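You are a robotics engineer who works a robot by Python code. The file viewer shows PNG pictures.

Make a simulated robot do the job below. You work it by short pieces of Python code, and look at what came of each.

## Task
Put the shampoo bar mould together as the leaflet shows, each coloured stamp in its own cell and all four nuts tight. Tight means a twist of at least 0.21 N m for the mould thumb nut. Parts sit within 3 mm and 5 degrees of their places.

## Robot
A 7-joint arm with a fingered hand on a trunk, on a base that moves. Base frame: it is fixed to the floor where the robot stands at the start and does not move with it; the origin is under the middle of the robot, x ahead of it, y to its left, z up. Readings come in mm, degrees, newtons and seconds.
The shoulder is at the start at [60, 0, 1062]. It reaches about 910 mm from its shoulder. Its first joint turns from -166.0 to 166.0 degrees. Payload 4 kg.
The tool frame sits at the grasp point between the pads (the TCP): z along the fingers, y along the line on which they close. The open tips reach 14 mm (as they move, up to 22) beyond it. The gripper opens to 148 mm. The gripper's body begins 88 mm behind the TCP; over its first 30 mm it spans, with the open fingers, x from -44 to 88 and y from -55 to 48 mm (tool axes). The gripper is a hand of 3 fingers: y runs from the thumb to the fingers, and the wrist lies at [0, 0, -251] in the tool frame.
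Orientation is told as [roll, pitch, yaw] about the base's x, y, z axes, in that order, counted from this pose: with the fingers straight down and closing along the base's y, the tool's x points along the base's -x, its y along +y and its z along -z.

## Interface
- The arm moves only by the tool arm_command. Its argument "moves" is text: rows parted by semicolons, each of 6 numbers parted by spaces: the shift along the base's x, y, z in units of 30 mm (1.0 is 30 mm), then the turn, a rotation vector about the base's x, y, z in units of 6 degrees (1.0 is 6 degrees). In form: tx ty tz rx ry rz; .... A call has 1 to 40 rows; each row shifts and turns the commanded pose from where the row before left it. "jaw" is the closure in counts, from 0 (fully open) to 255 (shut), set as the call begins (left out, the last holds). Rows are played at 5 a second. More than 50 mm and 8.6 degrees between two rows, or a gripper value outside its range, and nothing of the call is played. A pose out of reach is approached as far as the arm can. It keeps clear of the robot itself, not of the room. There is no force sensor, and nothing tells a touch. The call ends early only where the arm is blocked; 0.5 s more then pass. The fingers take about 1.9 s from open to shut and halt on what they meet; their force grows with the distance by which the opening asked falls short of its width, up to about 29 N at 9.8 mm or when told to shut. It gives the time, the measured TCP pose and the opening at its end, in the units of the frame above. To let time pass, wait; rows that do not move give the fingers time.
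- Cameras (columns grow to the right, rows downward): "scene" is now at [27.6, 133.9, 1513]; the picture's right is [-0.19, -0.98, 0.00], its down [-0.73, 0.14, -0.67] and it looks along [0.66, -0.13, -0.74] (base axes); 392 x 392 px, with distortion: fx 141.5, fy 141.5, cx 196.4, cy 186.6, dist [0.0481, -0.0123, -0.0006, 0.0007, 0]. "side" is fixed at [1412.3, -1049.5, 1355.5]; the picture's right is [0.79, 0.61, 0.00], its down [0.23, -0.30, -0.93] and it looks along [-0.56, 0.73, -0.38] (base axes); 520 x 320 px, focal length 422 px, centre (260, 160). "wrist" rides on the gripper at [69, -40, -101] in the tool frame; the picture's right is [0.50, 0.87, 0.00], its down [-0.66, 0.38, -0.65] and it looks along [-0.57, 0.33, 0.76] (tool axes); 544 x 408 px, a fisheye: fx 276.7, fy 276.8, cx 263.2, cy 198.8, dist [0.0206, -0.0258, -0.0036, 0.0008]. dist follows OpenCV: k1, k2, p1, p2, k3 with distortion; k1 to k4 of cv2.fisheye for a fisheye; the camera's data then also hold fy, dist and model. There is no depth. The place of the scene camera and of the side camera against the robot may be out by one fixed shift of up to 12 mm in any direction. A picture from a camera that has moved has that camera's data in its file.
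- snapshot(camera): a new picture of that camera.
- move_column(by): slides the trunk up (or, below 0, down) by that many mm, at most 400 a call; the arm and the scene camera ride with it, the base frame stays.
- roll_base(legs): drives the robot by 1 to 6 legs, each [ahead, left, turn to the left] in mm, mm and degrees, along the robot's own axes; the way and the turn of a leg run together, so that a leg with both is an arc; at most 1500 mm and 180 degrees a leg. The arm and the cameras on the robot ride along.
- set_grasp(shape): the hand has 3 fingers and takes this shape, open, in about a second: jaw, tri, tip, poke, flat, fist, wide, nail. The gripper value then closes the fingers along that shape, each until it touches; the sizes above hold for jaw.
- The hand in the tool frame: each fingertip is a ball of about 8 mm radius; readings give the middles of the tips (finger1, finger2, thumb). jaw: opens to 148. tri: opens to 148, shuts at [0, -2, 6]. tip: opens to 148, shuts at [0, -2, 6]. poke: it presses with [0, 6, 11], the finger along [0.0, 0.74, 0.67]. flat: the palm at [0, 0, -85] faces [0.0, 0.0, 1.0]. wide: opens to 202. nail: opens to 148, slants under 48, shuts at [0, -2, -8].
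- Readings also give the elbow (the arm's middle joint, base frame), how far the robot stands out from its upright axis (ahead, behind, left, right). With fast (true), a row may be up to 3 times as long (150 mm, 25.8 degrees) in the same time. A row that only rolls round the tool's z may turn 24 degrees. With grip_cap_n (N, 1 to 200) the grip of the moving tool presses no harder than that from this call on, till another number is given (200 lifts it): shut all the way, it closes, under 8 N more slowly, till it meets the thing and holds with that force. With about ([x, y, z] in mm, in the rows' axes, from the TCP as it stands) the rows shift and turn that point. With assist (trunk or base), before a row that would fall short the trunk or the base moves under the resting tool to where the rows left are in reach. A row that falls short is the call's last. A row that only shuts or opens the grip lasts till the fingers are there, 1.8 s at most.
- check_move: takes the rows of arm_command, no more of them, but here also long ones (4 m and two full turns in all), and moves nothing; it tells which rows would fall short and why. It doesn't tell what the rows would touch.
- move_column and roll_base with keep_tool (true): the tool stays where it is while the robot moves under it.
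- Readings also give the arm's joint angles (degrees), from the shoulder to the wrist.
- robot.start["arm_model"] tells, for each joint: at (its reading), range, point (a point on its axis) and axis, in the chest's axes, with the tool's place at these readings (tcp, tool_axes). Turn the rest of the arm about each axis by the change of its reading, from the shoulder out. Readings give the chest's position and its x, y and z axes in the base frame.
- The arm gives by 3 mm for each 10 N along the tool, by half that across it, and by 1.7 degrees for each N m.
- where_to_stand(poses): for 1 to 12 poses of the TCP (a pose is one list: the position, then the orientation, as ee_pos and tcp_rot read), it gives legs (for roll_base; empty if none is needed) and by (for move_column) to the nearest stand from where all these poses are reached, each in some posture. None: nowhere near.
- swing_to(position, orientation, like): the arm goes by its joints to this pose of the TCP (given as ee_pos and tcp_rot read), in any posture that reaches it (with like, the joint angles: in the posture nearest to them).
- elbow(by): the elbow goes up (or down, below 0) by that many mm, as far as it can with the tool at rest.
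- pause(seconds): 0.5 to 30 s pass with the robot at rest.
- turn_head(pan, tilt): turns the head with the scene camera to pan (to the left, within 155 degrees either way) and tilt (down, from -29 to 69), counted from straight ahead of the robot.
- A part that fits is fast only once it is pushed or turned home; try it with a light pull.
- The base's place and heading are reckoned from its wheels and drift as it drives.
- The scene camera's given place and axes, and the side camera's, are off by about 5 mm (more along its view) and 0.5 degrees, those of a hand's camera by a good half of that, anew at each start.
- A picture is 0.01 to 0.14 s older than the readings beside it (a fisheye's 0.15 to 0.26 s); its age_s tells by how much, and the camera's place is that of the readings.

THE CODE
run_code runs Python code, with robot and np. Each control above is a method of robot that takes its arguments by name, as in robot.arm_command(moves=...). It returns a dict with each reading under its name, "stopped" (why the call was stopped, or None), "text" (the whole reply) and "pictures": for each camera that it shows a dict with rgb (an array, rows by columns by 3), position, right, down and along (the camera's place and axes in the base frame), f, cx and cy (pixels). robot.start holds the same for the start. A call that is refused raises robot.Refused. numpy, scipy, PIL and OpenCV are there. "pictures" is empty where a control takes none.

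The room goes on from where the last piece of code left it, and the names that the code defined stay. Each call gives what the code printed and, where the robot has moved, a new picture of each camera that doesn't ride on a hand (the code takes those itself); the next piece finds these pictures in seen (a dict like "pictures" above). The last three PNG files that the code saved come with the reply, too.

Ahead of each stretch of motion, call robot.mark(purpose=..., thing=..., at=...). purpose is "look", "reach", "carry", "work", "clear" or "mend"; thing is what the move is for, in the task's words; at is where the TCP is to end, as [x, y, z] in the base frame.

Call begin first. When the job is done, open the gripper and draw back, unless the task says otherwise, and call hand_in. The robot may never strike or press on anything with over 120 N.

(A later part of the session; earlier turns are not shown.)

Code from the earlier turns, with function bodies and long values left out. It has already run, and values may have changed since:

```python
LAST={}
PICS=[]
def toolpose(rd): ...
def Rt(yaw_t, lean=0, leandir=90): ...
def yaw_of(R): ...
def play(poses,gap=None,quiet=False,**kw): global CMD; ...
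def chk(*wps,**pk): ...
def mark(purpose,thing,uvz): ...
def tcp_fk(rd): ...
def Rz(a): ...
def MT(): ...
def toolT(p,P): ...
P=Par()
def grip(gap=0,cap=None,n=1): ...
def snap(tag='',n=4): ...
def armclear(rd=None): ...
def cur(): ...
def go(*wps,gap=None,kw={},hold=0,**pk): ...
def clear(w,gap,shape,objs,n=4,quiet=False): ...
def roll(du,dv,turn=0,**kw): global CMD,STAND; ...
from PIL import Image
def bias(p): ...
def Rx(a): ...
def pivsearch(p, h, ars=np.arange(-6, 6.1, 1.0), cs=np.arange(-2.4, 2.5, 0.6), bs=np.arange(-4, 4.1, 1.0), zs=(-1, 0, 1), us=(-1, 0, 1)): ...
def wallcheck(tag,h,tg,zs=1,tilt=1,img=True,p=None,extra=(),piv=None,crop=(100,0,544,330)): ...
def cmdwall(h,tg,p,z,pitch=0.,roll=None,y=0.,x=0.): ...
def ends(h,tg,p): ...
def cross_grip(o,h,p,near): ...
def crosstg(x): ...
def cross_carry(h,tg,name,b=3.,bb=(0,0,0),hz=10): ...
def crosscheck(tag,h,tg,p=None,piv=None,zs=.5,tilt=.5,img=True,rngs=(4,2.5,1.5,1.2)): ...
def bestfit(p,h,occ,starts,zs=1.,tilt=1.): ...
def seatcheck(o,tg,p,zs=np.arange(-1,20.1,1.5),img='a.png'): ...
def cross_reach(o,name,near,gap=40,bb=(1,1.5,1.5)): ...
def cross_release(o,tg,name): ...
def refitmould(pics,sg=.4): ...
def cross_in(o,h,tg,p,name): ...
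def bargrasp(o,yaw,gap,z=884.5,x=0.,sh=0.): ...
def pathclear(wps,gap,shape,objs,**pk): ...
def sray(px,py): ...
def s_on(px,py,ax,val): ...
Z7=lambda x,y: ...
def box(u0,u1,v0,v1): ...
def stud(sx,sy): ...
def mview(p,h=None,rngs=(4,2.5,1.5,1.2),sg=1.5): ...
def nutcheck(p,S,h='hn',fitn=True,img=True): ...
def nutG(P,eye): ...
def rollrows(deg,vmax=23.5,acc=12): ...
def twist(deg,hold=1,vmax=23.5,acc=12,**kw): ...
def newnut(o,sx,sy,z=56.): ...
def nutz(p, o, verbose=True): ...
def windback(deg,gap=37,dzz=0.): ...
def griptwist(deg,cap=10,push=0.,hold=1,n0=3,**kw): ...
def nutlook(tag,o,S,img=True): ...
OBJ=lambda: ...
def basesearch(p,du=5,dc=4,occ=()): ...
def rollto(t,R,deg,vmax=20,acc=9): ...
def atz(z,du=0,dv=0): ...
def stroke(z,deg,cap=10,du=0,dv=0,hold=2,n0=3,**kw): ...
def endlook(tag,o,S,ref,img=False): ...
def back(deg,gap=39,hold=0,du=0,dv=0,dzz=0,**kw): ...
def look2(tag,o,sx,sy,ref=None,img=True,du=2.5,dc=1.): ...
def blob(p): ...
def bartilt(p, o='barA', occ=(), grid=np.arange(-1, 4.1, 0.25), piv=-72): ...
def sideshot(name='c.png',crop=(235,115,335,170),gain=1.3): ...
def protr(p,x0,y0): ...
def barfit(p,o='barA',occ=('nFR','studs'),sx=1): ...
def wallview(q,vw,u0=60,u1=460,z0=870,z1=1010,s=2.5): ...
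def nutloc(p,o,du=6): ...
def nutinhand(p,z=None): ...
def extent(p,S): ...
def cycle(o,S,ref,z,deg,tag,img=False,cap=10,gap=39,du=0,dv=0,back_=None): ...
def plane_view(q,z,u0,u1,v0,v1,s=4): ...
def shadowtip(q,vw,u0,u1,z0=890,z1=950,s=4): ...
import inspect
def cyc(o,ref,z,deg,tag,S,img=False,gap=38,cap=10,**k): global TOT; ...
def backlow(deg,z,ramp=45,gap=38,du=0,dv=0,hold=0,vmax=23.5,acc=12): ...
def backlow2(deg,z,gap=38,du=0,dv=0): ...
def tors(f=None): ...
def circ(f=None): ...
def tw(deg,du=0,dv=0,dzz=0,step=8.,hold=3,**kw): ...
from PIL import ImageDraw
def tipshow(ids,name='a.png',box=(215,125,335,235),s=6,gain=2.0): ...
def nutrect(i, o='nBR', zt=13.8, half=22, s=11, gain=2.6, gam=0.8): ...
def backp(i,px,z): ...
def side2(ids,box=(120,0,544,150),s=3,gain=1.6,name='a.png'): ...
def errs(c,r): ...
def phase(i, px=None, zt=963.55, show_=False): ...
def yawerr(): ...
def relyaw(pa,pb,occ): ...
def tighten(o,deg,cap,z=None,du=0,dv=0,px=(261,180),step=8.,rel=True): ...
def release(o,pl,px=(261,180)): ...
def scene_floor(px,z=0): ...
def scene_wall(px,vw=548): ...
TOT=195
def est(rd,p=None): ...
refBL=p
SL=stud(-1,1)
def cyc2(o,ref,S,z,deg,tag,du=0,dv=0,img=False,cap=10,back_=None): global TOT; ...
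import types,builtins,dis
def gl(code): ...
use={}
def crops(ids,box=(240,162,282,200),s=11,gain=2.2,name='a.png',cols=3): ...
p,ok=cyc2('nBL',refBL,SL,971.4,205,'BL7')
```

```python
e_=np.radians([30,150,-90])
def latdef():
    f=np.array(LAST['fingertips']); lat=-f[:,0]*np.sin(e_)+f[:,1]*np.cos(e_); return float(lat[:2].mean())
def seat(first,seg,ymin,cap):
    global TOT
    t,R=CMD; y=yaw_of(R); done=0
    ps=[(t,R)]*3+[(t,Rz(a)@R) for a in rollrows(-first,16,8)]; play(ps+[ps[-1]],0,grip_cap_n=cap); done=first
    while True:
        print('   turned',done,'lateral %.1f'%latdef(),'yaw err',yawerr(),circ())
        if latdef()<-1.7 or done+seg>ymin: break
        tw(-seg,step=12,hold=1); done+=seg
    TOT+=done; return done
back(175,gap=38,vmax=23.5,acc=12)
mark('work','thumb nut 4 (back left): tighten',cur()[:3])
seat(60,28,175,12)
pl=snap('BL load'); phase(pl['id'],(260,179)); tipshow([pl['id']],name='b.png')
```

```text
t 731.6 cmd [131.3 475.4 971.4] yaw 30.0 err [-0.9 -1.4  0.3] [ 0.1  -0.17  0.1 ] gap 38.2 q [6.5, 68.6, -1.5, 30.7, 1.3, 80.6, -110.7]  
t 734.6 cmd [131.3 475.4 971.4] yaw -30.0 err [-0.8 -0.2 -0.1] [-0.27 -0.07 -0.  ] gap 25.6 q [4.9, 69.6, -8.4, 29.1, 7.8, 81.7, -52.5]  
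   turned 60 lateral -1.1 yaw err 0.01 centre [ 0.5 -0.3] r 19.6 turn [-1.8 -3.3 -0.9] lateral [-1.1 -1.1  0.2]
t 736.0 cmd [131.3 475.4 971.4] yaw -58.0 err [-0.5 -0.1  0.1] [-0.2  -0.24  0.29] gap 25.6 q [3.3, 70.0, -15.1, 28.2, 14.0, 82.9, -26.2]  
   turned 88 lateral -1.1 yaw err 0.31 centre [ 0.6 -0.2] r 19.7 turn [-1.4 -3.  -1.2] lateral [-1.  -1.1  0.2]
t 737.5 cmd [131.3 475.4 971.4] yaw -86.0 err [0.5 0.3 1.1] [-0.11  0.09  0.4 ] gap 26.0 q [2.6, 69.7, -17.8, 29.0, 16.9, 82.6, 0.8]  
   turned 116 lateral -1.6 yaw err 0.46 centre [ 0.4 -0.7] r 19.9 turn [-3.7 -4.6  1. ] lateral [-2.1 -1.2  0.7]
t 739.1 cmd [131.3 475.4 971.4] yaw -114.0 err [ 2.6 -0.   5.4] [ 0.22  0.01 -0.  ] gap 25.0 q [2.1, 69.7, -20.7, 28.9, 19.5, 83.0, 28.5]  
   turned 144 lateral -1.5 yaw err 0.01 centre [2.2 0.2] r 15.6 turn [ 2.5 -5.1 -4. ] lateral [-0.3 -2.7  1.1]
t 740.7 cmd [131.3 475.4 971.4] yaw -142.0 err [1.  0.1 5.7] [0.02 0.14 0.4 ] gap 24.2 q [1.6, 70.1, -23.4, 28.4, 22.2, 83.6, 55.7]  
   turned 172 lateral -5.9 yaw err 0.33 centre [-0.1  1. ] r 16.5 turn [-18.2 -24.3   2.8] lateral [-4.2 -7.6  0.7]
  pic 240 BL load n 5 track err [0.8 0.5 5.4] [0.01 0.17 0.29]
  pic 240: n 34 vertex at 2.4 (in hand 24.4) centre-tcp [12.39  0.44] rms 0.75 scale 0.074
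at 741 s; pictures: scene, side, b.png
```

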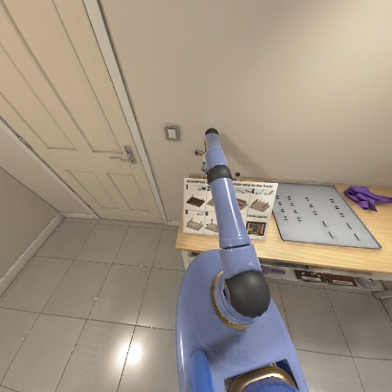

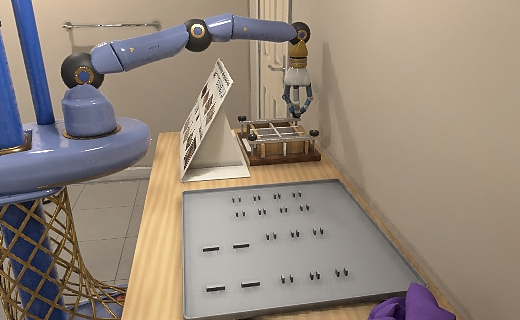

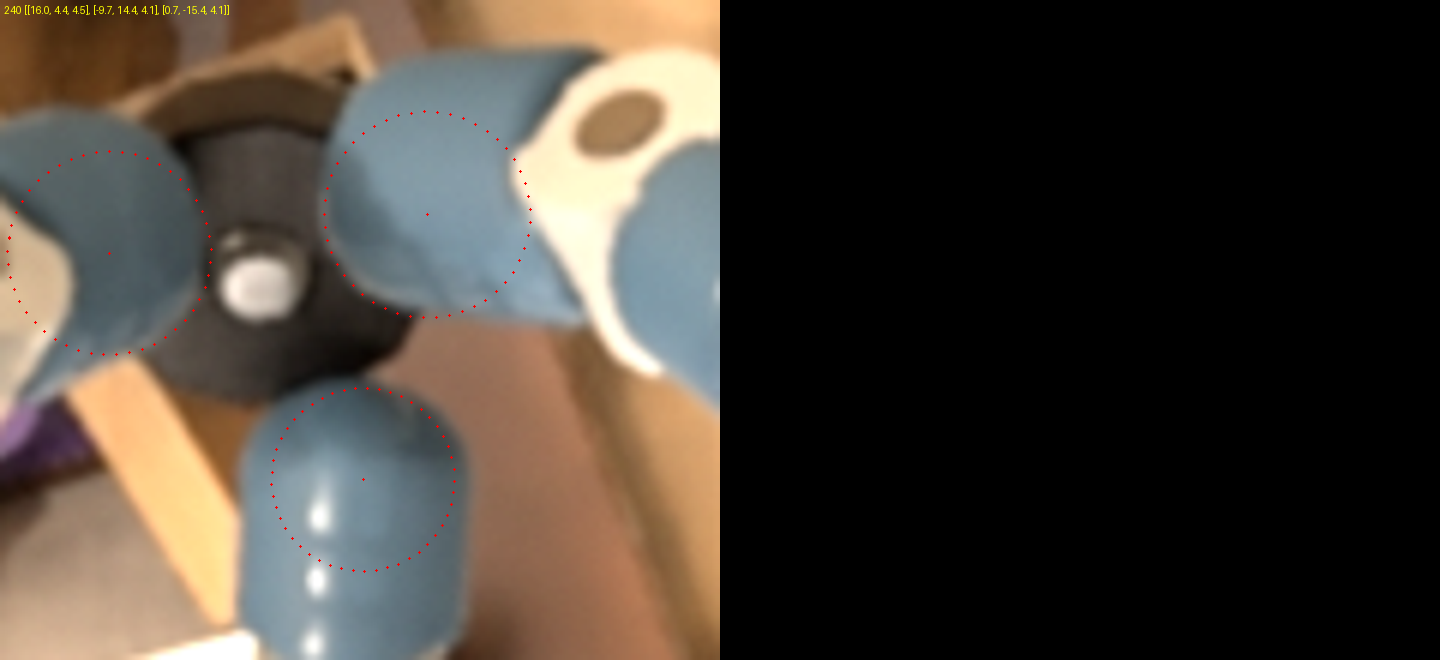

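```python
grip(38,n=3)
p,off,g=look2('BL free','nBL',-1,1,du=4,dc=1.5); print(circ(),yawerr(),stud(-1,1)); phase(p['id'],(260,179))
crops([196,239,p['id']],name='b.png')
```

```text
t 742.7 cmd [131.3 475.4 971.4] yaw -142.0 err [ 1.2 -0.   0.3] [-0.22 -0.04 -0.  ] gap 36.6 q [1.5, 70.5, -23.3, 28.6, 22.2, 83.3, 56.0]  
   tips [[22.8, 13.1, 5.3], [-23.4, 14.0, 6.0], [0.0, -27.8, 6.3]]
  pic 241 BL free n 5 track err [ 1.5 -0.2 -0.3] [-0.23  0.05 -0.02]
   base [235.03 381.5    1.65] score 0.58
   nBL pic 241: gap to bar 1.14  c 4.3  in-hand c -3.7  z in hand -20.85 score 0.63
   tcp-stud [0.68 0.92] z 971.76 [[22.8, 13.1, 5.3], [-23.4, 14.0, 6.0], [0.0, -27.8, 6.3]]
centre [-0.6 -0.7] r 27.1 turn [ 0.5 -2.7  1.2] lateral [-0.1 -0.4 -0. ] 0.0 [133.37 473.39 899.52]
  pic 241: n 61 vertex at 3.3 (in hand 25.3) centre-tcp [-0.11 -1.11] rms 0.64 scale 0.019
at 743 s; pictures: scene, side, a.png, b.png
```

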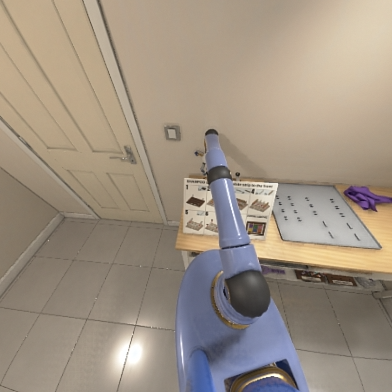

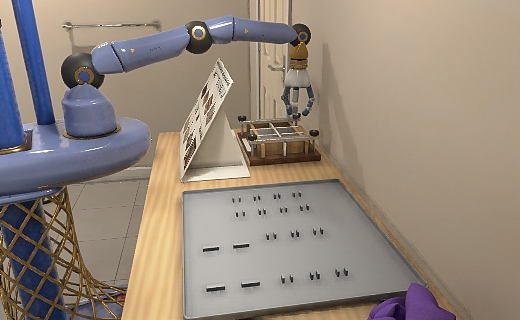

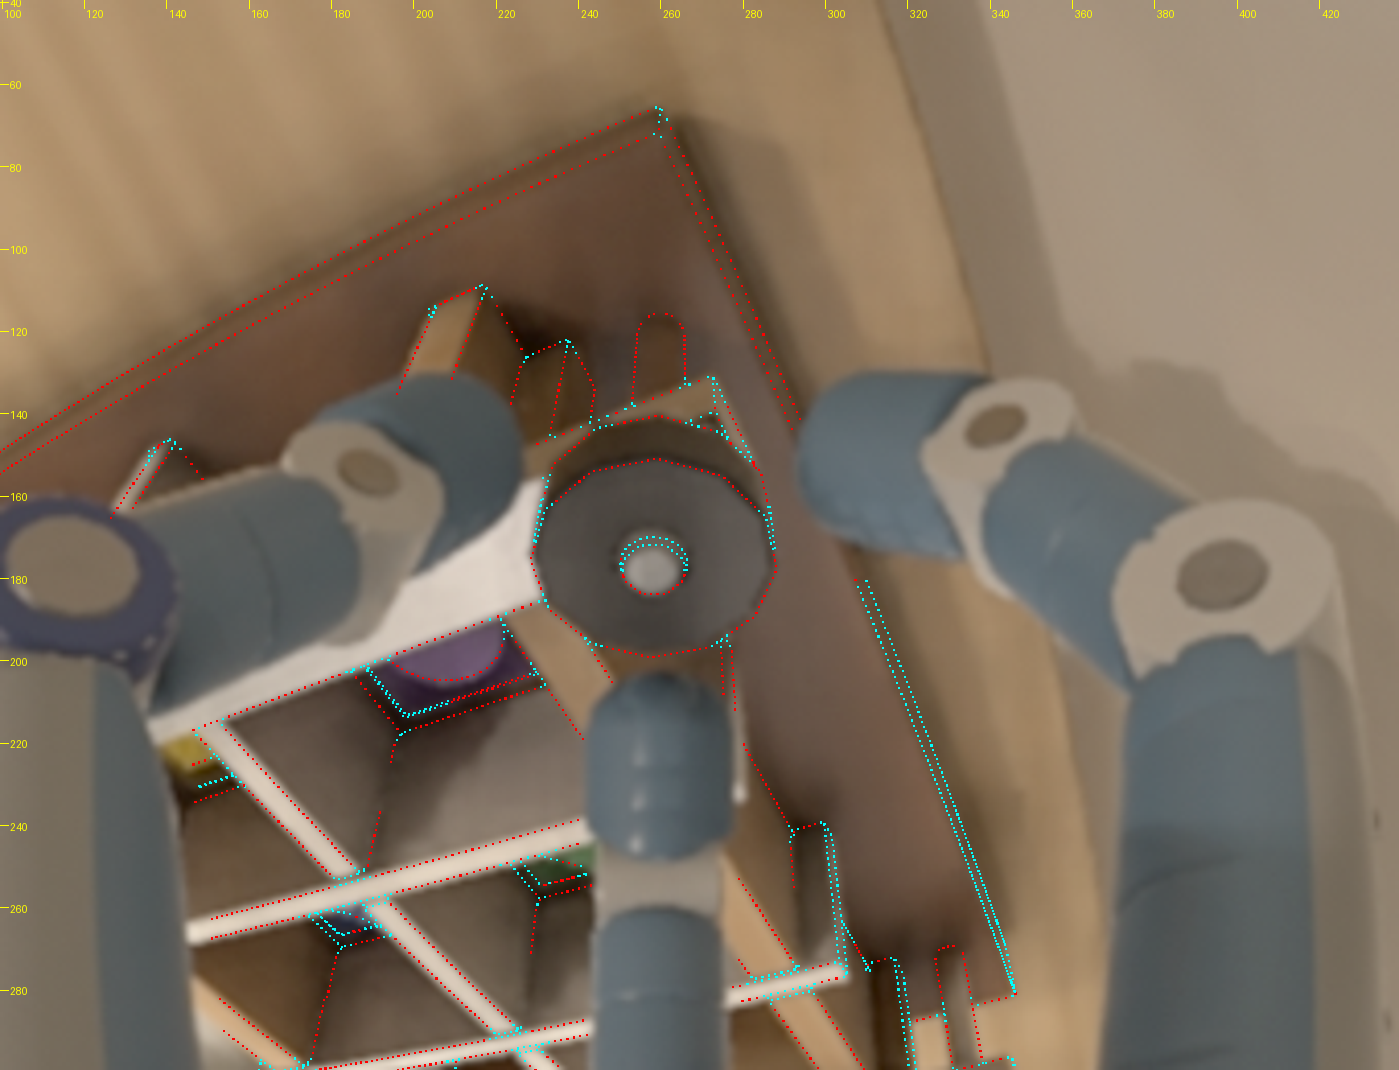

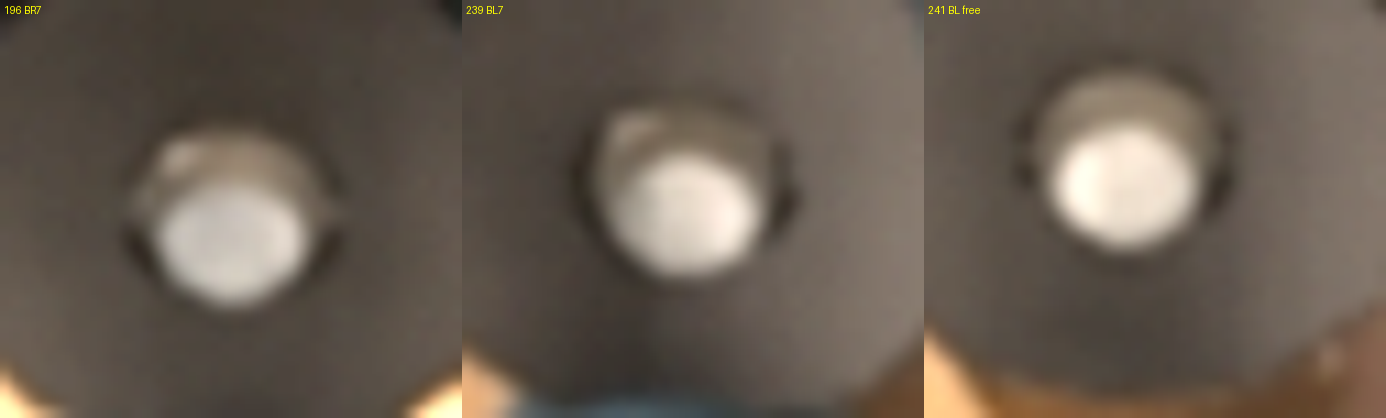

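```python
SFL=stud(-1,-1); print(SFL)
for y in range(-70,-290,-15):
    print(y,clear((SFL[0],SFL[1],970.5,y),38,'jaw',[],quiet=True)[:2],clear((SFL[0],SFL[1],970.5,y),26,'jaw',[],quiet=True)[:1])
u,v,z,R=cur()
wps=[(u,v-1,992,R),(SFL[0]-1,SFL[1]+60,996,Rt(-112)),(SFL[0]-1.5,SFL[1]+2,982,Rt(-100))]
pathclear(wps,38,'jaw',['nFL','barB','nBL'],blend=14); print(chk(*wps))
```

```text
[138.84 283.89 899.52]
-70 [(-8.0, 'leaf', 'cam'), (-3.5, 'leaf', 'cam')] [(-8.0, 'leaf', 'cam')]
-85 [(6.9, 'leaf', 'cam'), (9.3, 'leaf', 'cam')] [(6.9, 'leaf', 'cam')]
-100 [(15.2, 'rib', 'f2.0'), (15.8, 'rib', 'f2.0')] [(16.5, 'rib', 'f2.0')]
-115 [(5.4, 'rib', 'f2.0'), (6.2, 'rib', 'f2.0')] [(7.2, 'rib', 'f2.0')]
-130 [(7.1, 'rib', 'f2.0'), (10.5, 'rib', 'f2.0')] [(8.9, 'rib', 'f2.0')]
-145 [(16.7, 'rib', 'f2.0'), (18.5, 'rib', 'f2.2')] [(18.0, 'rib', 'f2.0')]
-160 [(23.4, 'leaftop', 'body-160'), (24.4, 'rib', 'f2.2')] [(23.4, 'leaftop', 'body-160')]
-175 [(23.3, 'leaftop', 'body-160'), (29.2, 'leaf', 'body-110')] [(23.3, 'leaftop', 'body-160')]
-190 [(23.2, 'leaftop', 'body-160'), (29.1, 'leaf', 'body-110')] [(23.2, 'leaftop', 'body-160')]
-205 [(23.3, 'leaftop', 'body-160'), (28.3, 'rib', 'f1.2')] [(23.3, 'leaftop', 'body-160')]
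-220 [(15.2, 'rib', 'f1.0'), (15.8, 'rib', 'f1.0')] [(16.5, 'rib', 'f1.0')]
-235 [(5.4, 'rib', 'f1.1'), (6.2, 'rib', 'f1.0')] [(7.2, 'rib', 'f1.0')]
-250 [(7.1, 'rib', 'f1.0'), (7.1, 'rib', 'f1.1')] [(8.9, 'rib', 'f1.0')]
-265 [(15.0, 'rib', 'f1.2'), (15.1, 'rib', 'f1.1')] [(18.0, 'rib', 'f1.0')]
-280 [(22.8, 'rib', 'f1.2'), (23.2, 'leaftop', 'body-160')] [(23.2, 'leaftop', 'body-160')]
9 rows; path clear [(5.1, 'nBL', 'f1.2', [131.0, 475.0, 980.0]), (6.3, 'nFL', 'f2.2', [137.0, 294.0, 984.0]), (8.4, 'WALL', 'f0.0', [131.0, 475.0, 980.0]), (14.6, 'rib', 'f2.0', [137.0, 286.0, 982.0]), (19.4, 'barB', 'f1.2', [131.0, 475.0, 980.0])]
every row is in reach
fingertips at the last pose, as now bent (base frame): [[528.0, 23.0, 976.0], [557.0, -14.0, 976.0], [510.0, -20.0, 976.0]]
at 743 s; pictures: scene, side
```

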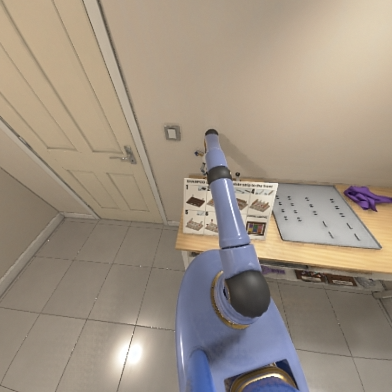

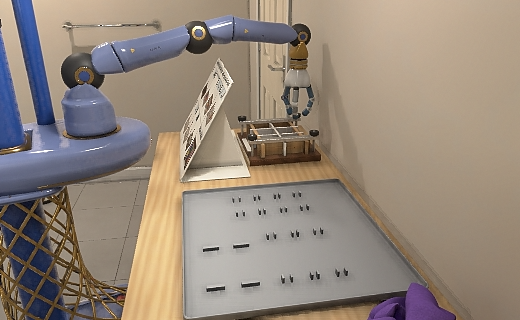

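```python
mark('clear','thumb nut 4 (back left)',(u,v-1,992))
mark('reach','thumb nut 2 (front left)',(SFL[0]-1.5,SFL[1]+2,970))
go(*wps,hold=2,blend=14)
p,off,g=look2('FL over','nFL',-1,-1,du=3,dc=1); print(stud(-1,-1),bias(p)); armclear(); phase(p['id'],(260,163),zt=964)
```

```text
t 745.1 cmd [137.3 285.9 982. ] yaw -100.0 err [-2.6 -1.6 -0.9] [-0.2   0.03  0.1 ] gap 36.6 q [-11.9, 31.7, -20.2, 102.0, 14.0, 48.9, 11.6]  
  pic 242 FL over n 5 track err [-0.8 -1.2 -0.4] [-0.17  0.03  0.1 ]
   base [233.82 382.54   1.59] score 0.56
   nFL pic 242: gap to bar 2.00  c 19.0  in-hand c -1.2  z in hand -28.63 score 0.66
   tcp-stud [ 0.34 -1.26] z 980.39 [[22.8, 13.1, 5.3], [-23.4, 14.0, 6.0], [0.0, -27.8, 6.3]]
[137.51 285.05 899.52] [ 0.51 -2.1  -1.61]
   elbow [ 153.   19. 1420.] axis distance to leaflet top: upper 327 fore 104 hand 58
  pic 242: n 89 vertex at 19.5 (in hand 29.5) centre-tcp [0.31 1.21] rms 0.54 scale 0.019
at 745 s; pictures: scene, side, a.png
```

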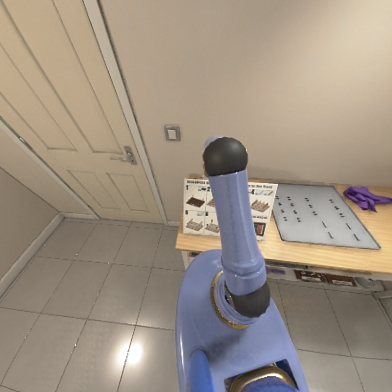

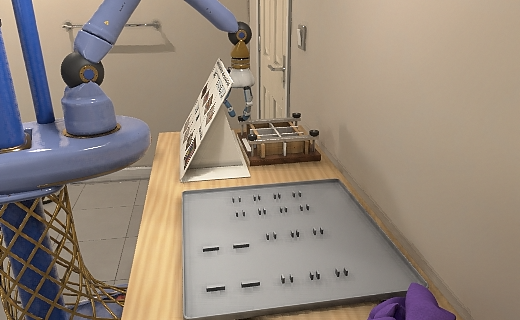

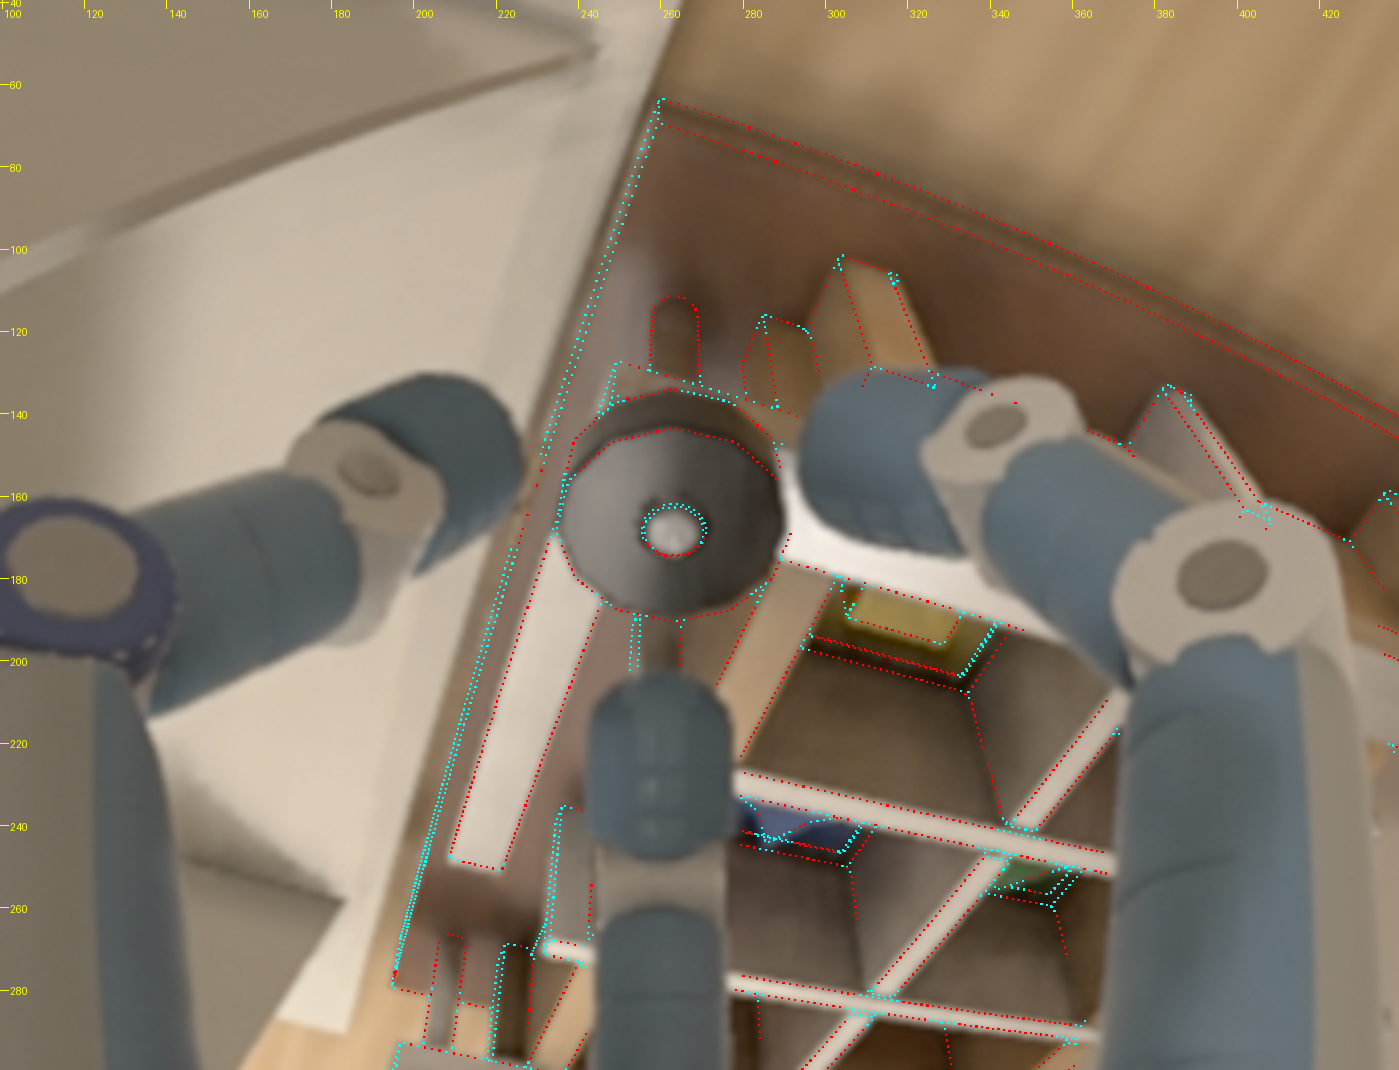

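```python
u,v,z,R=cur()
go((u-.5,v+.9,970.5,R),vmax=7,acc=5)
mark('work','thumb nut 2 (front left): screw down',cur()[:3])
y0=yawerr(); print('before',y0)
stroke(970.5,-50,cap=10,vmax=16,acc=8,hold=1); TOTF=1320+50
print('   lateral %.1f'%latdef(),'yaw err',yawerr(),circ())
if latdef()>-1.2 and yawerr()-y0<.25:
    twist(-100,hold=3,vmax=20,acc=10); TOTF+=100
    print('   lateral %.1f'%latdef(),'yaw err',yawerr(),circ())
p,off,g=look2('FL8','nFL',-1,-1,du=3,dc=1); phase(p['id'],(260,180)); crops([181,221,p['id']],name='b.png')
```

```text
t 746.0 cmd [136.8 286.8 970.5] yaw -100.0 err [-1.4 -0.5  0.4] [-0.21 -0.06 -0.  ] gap 36.6 q [-11.5, 33.1, -19.8, 101.9, 14.5, 47.7, 11.3]  
before 0.01
t 748.6 cmd [136.8 286.8 970.5] yaw -150.0 err [-1.   0.  -0.4] [ 0.09  0.05 -0.  ] gap 25.1 q [-19.7, 35.2, -31.0, 102.2, 23.3, 48.9, 54.4]  
   lateral -0.6 yaw err -0.04 centre [-0.5  0.1] r 20.3 turn [-2.6 -2.3  0.2] lateral [-0.6 -0.6 -0.4]
t 750.7 cmd [136.8 286.8 970.5] yaw 110.0 err [-0.4  0.  -0.5] [0.18 0.38 0.29] gap 25.3 q [-34.8, 43.7, -53.7, 102.6, 42.6, 56.0, 139.5]  
   lateral 0.1 yaw err 0.29 centre [-0.5  0.3] r 20.5 turn [-1.7  0.7  0.4] lateral [-0.1  0.3 -0.4]
  pic 243 FL8 n 5 track err [-0.3 -0.5 -0.2] [0.21 0.35 0.31]
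   base [232.72 383.52   1.74] score 0.63
   nFL pic 243: gap to bar 0.31  c 29.0  in-hand c 8.6  z in hand -18.54 score 0.66
   tcp-stud [ 1.2  -0.38] z 968.62 [[17.5, 10.0, 5.7], [-18.4, 10.3, 5.9], [-0.4, -20.2, 6.1]]
  pic 243: n 75 vertex at 1.0 (in hand 11.0) centre-tcp [-0.44  0.09] rms 0.09 scale 0.005
at 751 s; pictures: scene, side, a.png, b.png
```

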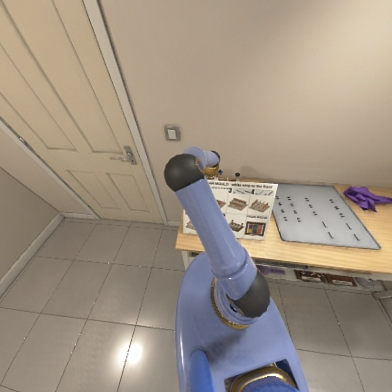

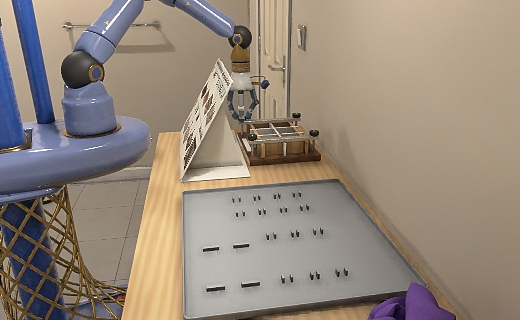

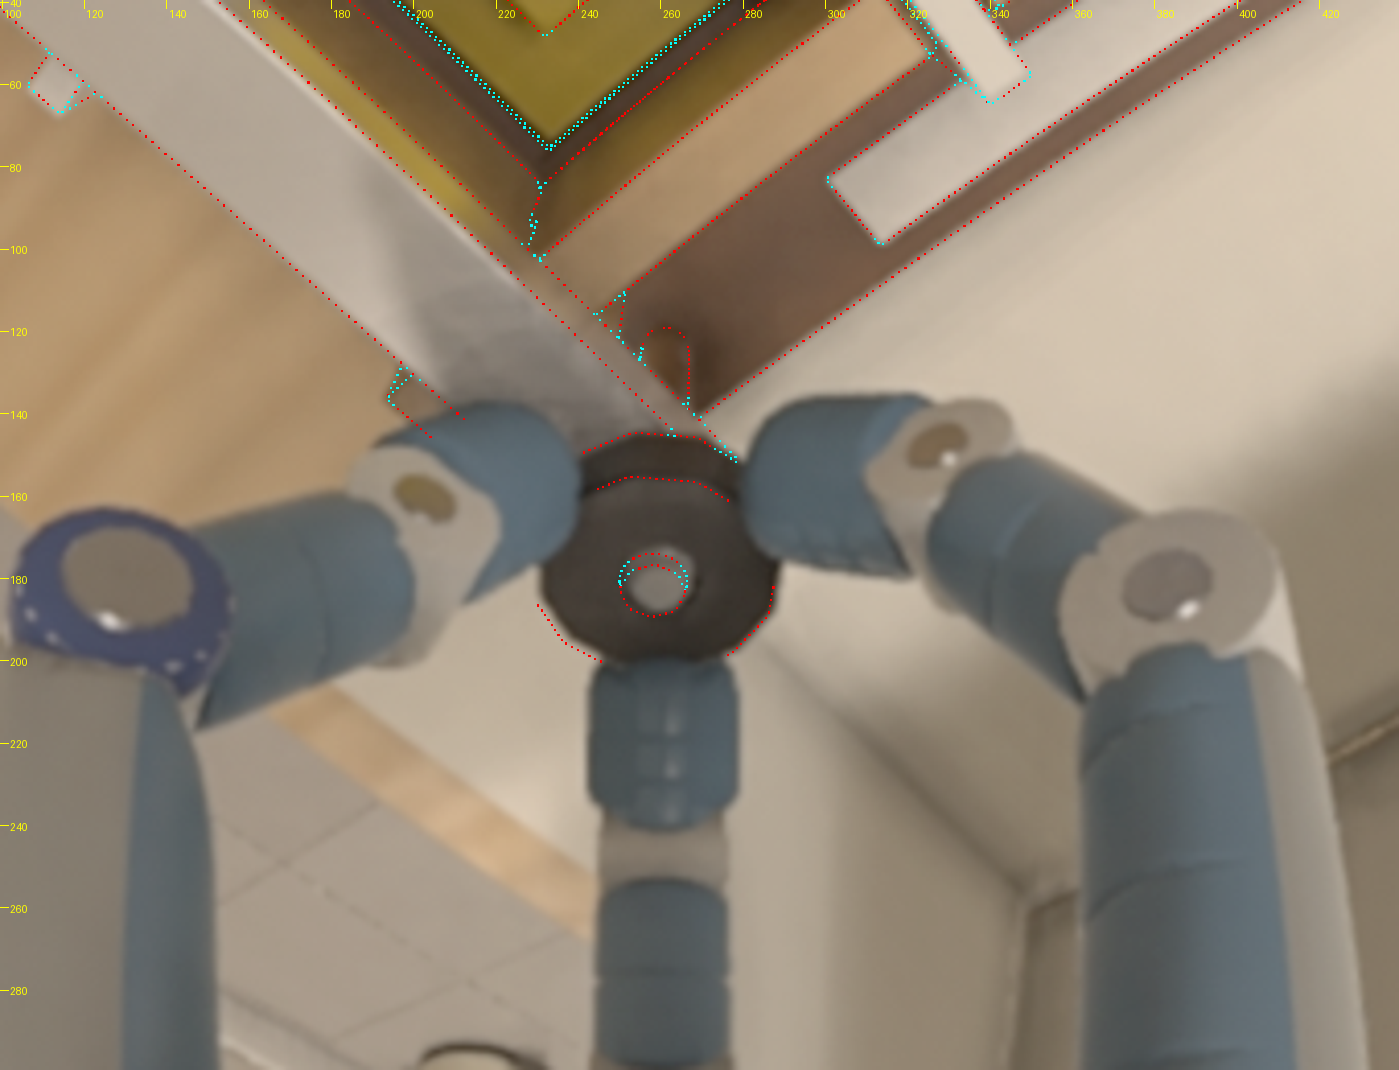

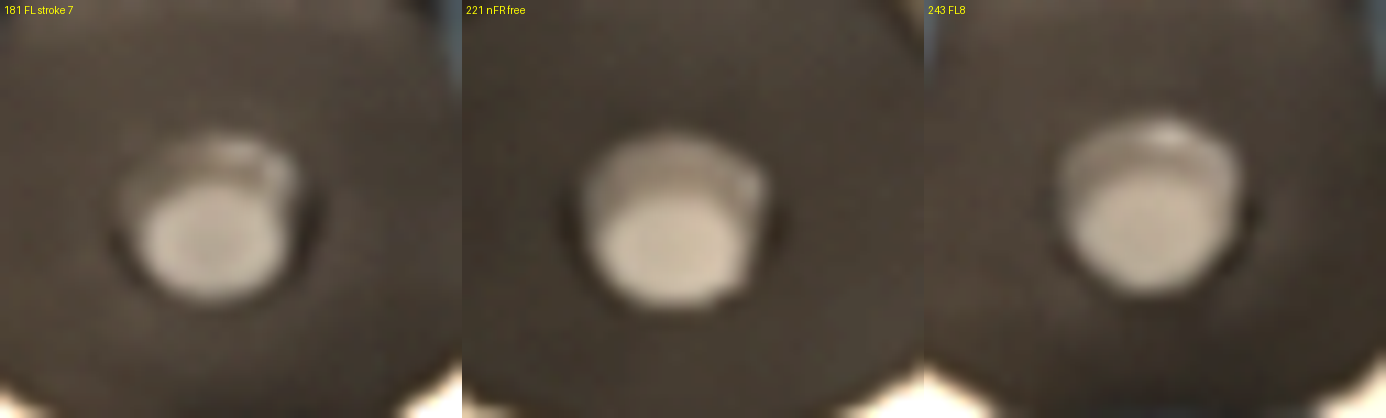

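```python
back(100,gap=38,vmax=23.5,acc=12)
mark('work','thumb nut 2 (front left): tighten',cur()[:3])
yb=yawerr(); t,R=CMD
ps=[(t,R)]*4+[(t,Rz(a)@R) for a in rollrows(-20,10,6)]; play(ps+[ps[-1]]*2,0,grip_cap_n=13); done=20
while True:
    pl=snap('FL seat'); ph=phase(pl['id'],(260,180))
    print('   turned',done,'lateral %.1f'%latdef(),'yaw err',yawerr(),'base',yb,circ())
    if latdef()<-1.3 or yawerr()-yb>.35 or done>=80: break
    tw(-20,step=10,hold=2); done+=20
tipshow([pl['id']],name='b.png')
```

```text
t 753.6 cmd [136.8 286.8 970.5] yaw -150.0 err [-0.1 -0.4  0.9] [ 0.01 -0.22  0.2 ] gap 38.0 q [-19.7, 35.0, -30.8, 102.0, 22.6, 49.2, 54.9]  
t 756.7 cmd [136.8 286.8 970.5] yaw -170.0 err [-0.9 -0.7 -0.1] [-0.12  0.08  0.1 ] gap 26.6 q [-23.5, 36.6, -36.3, 101.9, 27.1, 50.7, 71.5]  
  pic 244 FL seat n 4 track err [-0.7 -0.8 -0. ] [-0.16 -0.    0.02]
  pic 244: n 74 vertex at 19.1 (in hand 9.1) centre-tcp [ 0.29 -1.04] rms 0.26 scale 0.010
   turned 20 lateral -1.4 yaw err 0.03 base 0.15 centre [-0.3  0.3] r 20.2 turn [-5.6 -2.8  0.5] lateral [-1.6 -1.1 -0.1]
at 757 s; pictures: scene, side, b.png
```

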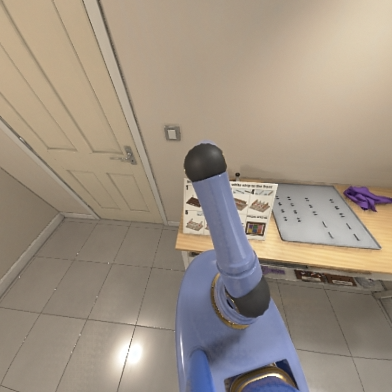

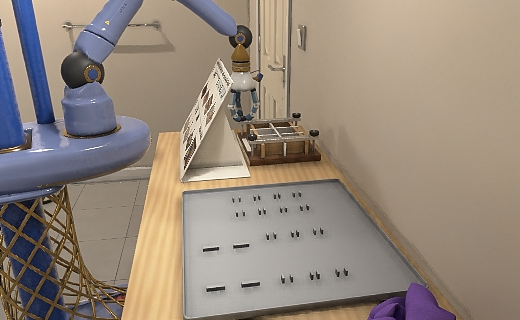

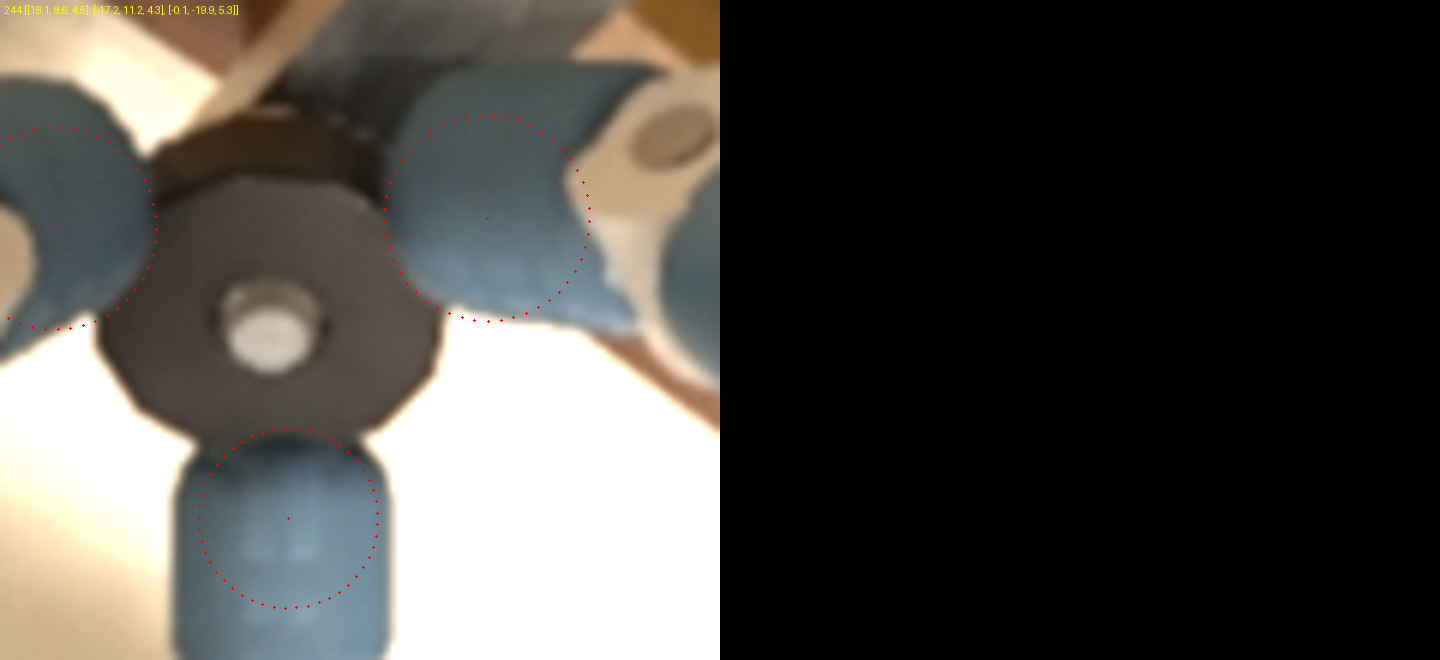

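```python
tw(-18,step=9,hold=2)
pl=snap('FL seat2'); ph=phase(pl['id'],(260,180)); print('lateral %.1f'%latdef(),'yaw err',yawerr(),circ()); tipshow([244,pl['id']],name='b.png')
```

```text
t 758.5 cmd [136.8 286.8 970.5] yaw 172.0 err [-0.7 -0.6 -0.3] [-0.18  0.13  0.5 ] gap 26.7 q [-25.9, 37.8, -40.0, 101.9, 30.4, 51.7, 86.3]  
  pic 245 FL seat2 n 5 track err [-0.9 -0.3  0.6] [-0.17  0.13  0.51]
  pic 245: n 74 vertex at 10.4 (in hand 18.4) centre-tcp [ 0.07 -1.56] rms 0.25 scale 0.014
lateral -1.8 yaw err 0.52 centre [ 0.6 -0.1] r 19.8 turn [-5. -4. -2.] lateral [-2.1 -1.5 -0.1]
at 759 s; pictures: scene, side, b.png
```

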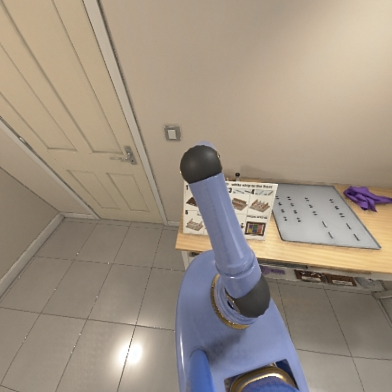

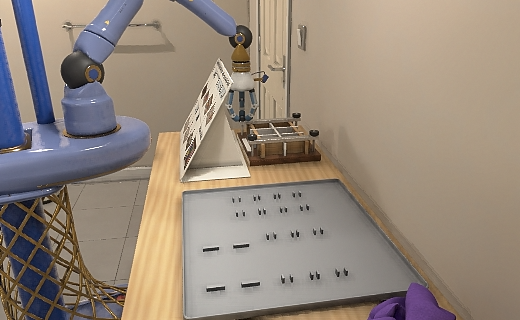

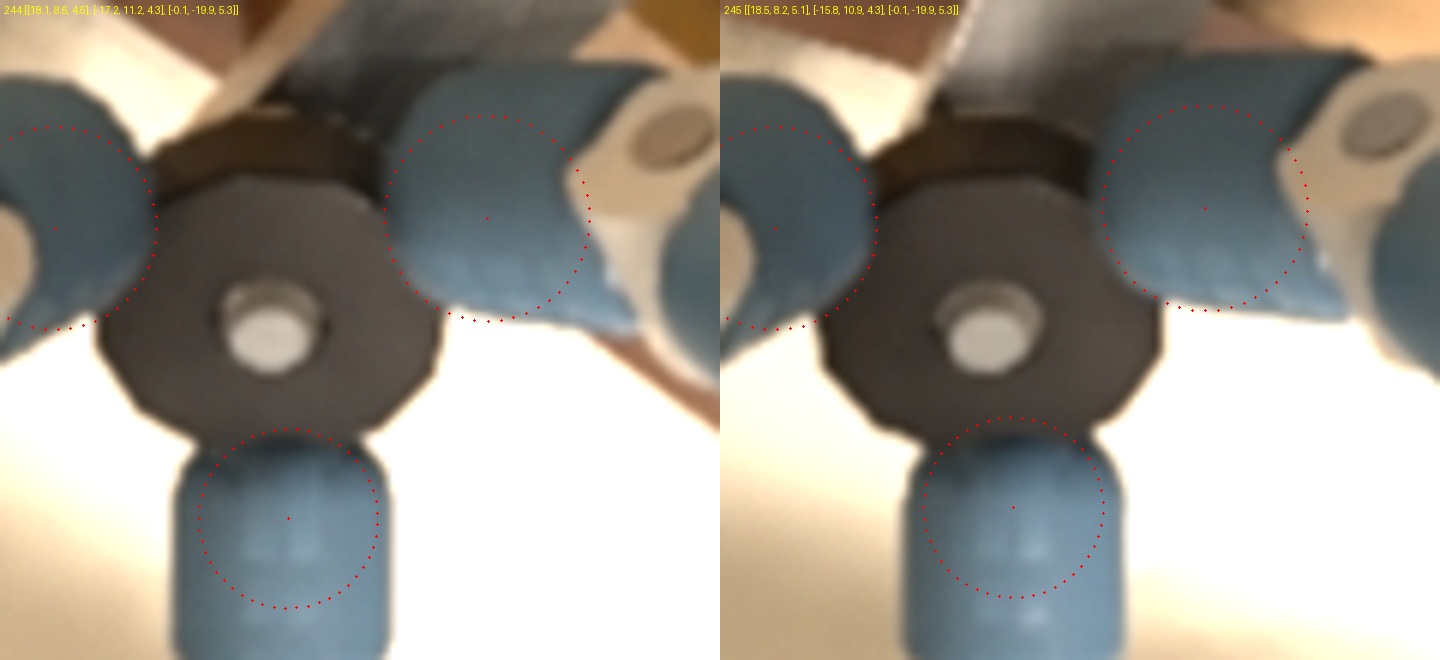

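```python
tw(-16,dzz=-1.0,step=9,hold=2)
pl=snap('FL seat3'); ph=phase(pl['id'],(260,180)); print('lateral %.1f'%latdef(),'yaw err',yawerr(),circ()); tipshow([245,pl['id']],name='b.png')
```

```text
t 759.6 cmd [136.8 286.8 969.5] yaw 156.0 err [0.7 1.4 0.9] [-0.1   0.26  0.39] gap 26.4 q [-27.9, 39.3, -43.3, 101.8, 33.5, 52.6, 100.0]  
  pic 246 FL seat3 n 5 track err [0.6 1.2 0.5] [-0.09  0.3   0.4 ]
  pic 246: n 72 vertex at 11.0 (in hand 5.0) centre-tcp [-0.91 -2.65] rms 0.06 scale 0.015
lateral -2.4 yaw err 0.39 centre [-1.8 -0.3] r 19.7 turn [-10.7  -8.7   4.8] lateral [-3.  -1.8 -0.1]
at 760 s; pictures: scene, side, b.png
```

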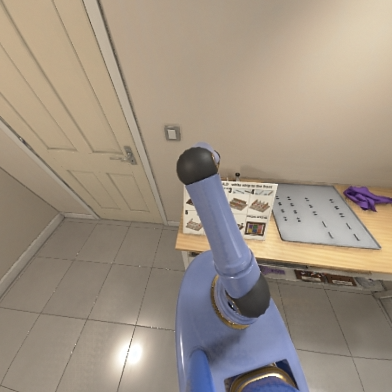

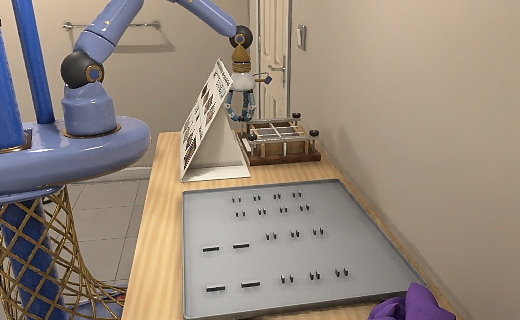

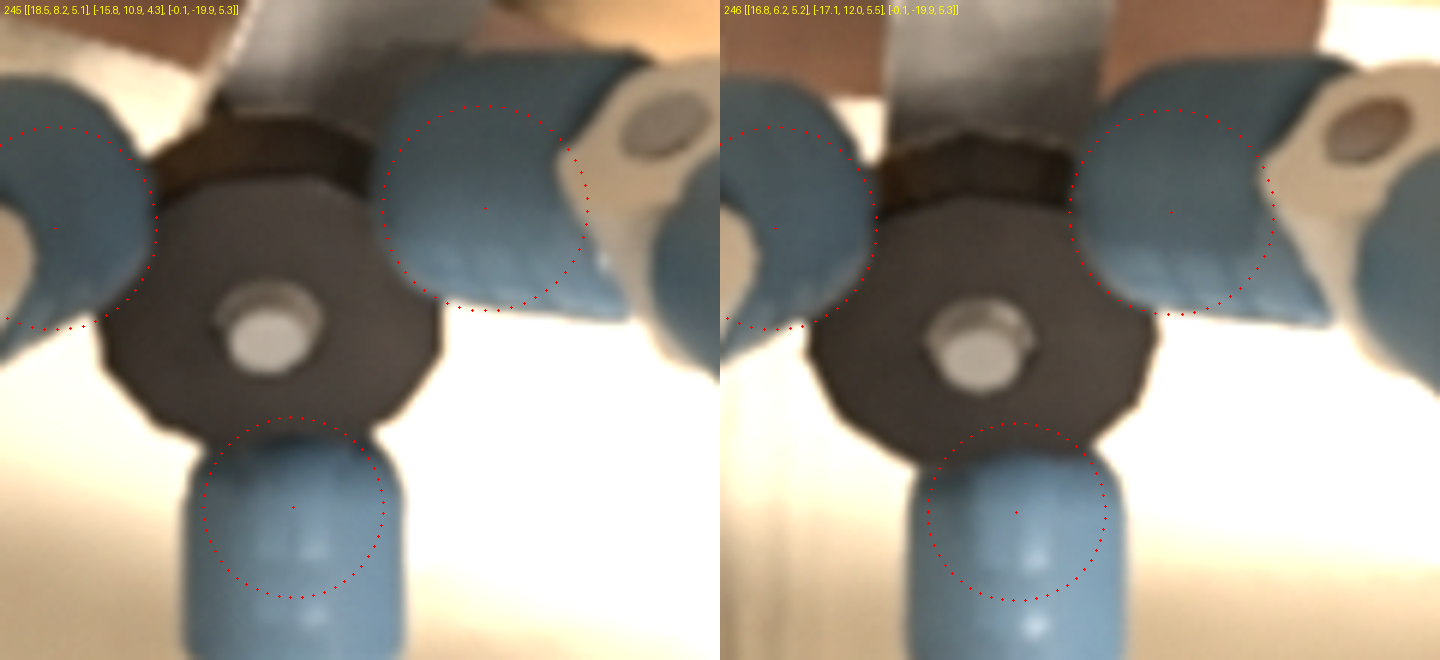

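```python
pr=release('nFL',pl,(260,180)); print(toolT(pr,P)[0],toolT(pl,P)[0])
```

```text
t 761.3 cmd [136.8 286.8 969.5] yaw 156.0 err [ 0.6  0.2 -0.3] [-0.14  0.17 -0.  ] gap 38.0 q [-28.1, 39.2, -43.3, 102.1, 33.6, 52.4, 100.3]  
   tips [[23.1, 13.3, 6.3], [-23.1, 14.1, 5.3], [-0.3, -25.6, 6.4]]
  pic 247 nFL free n 5 track err [-0.2 -0.  -0.5] [-0.07  0.25  0.02]
   yaw err 0.39 -> 0.05
  pic 247: n 87 vertex at 10.8 (in hand 4.8) centre-tcp [-0.43 -1.35] rms 0.08 scale 0.019
  loaded - free: [0.49 1.3  1.09 0.55] torque 0.32 N m
[137.7  285.88 968.56] [138.19 287.19 969.64]
at 761 s; pictures: scene, side, b.png
```

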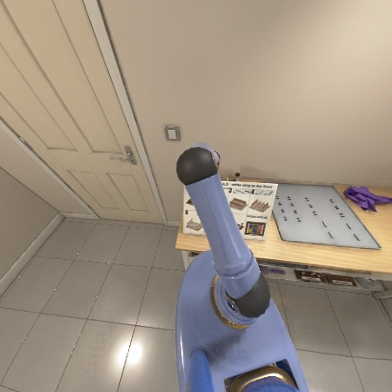

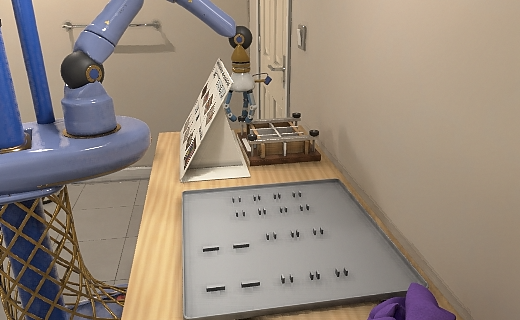

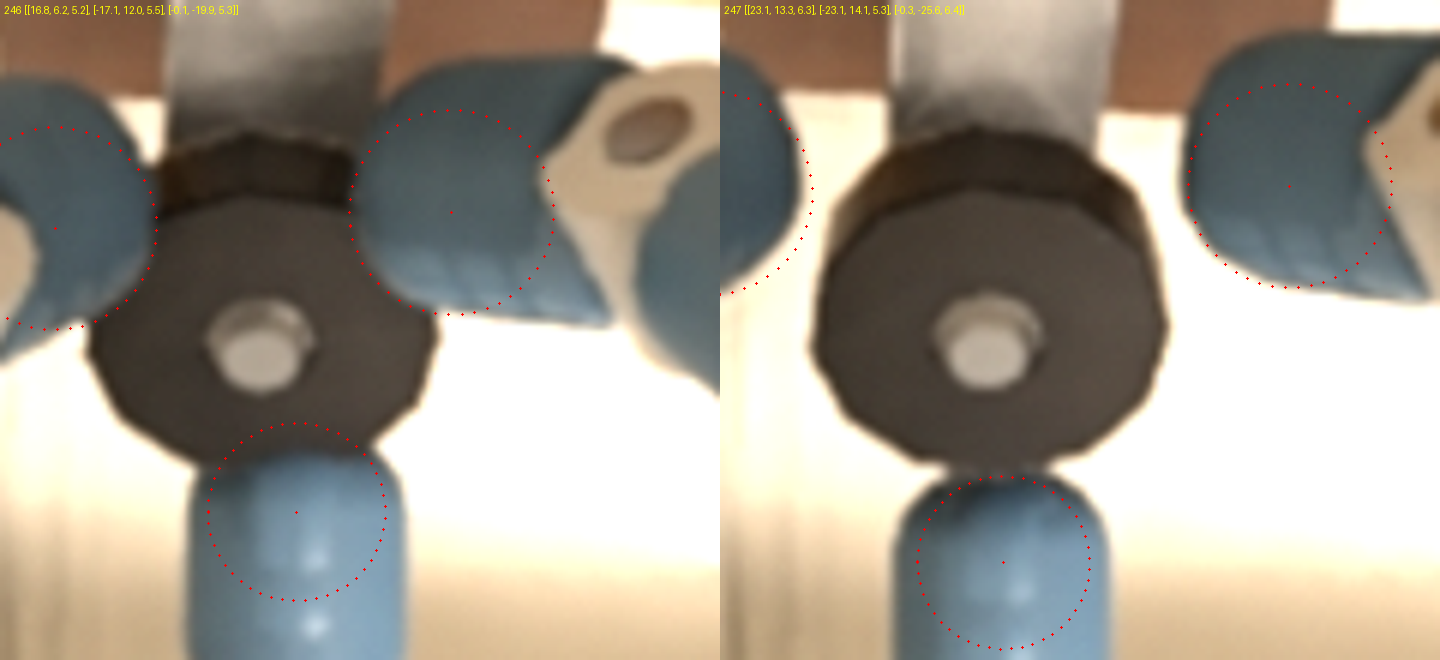

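```python
t=atz(970.2,-.4,-1.1); R=CMD[1]
play([(t,R)]*4,0,grip_cap_n=18); y0=yawerr(); pg=snap('FL grip'); print(circ(),y0)
tw(-14,step=8,hold=2)
pl=snap('FL load'); ph=phase(pl['id'],(260,180)); print('lateral %.1f'%latdef(),'yaw err',yawerr(),circ()); tipshow([pg['id'],pl['id']],name='b.png')
```

```text
t 762.6 cmd [136.4 285.7 970.2] yaw 156.0 err [ 1.2  1.7 -0.8] [-0.14  0.17 -0.  ] gap 27.4 q [-28.1, 39.2, -43.4, 102.1, 33.6, 52.4, 100.4]  
  pic 248 FL grip n 5 track err [ 0.6  1.4 -1. ] [-0.06  0.23 -0.07]
centre [-1.5 -0.3] r 19.8 turn [ 1.6 -2.3  4.5] lateral [1.  0.2 0.1] -0.04
t 764.6 cmd [136.4 285.7 970.2] yaw 142.0 err [-0.3  1.6 -1.4] [0.  0.  0.4] gap 27.1 q [-30.4, 40.3, -46.4, 102.3, 35.9, 53.2, 112.4]  
  pic 249 FL load n 5 track err [-0.2  1.  -0.8] [0.02 0.05 0.43]
  pic 249: n 72 vertex at 10.7 (in hand 18.7) centre-tcp [-0.12 -0.83] rms 0.35 scale 0.017
lateral -1.5 yaw err 0.42 centre [0.4 0.2] r 18.9 turn [-4.2 -3.8 -0.1] lateral [-1.4 -1.7  0.4]
at 765 s; pictures: scene, side, b.png
```

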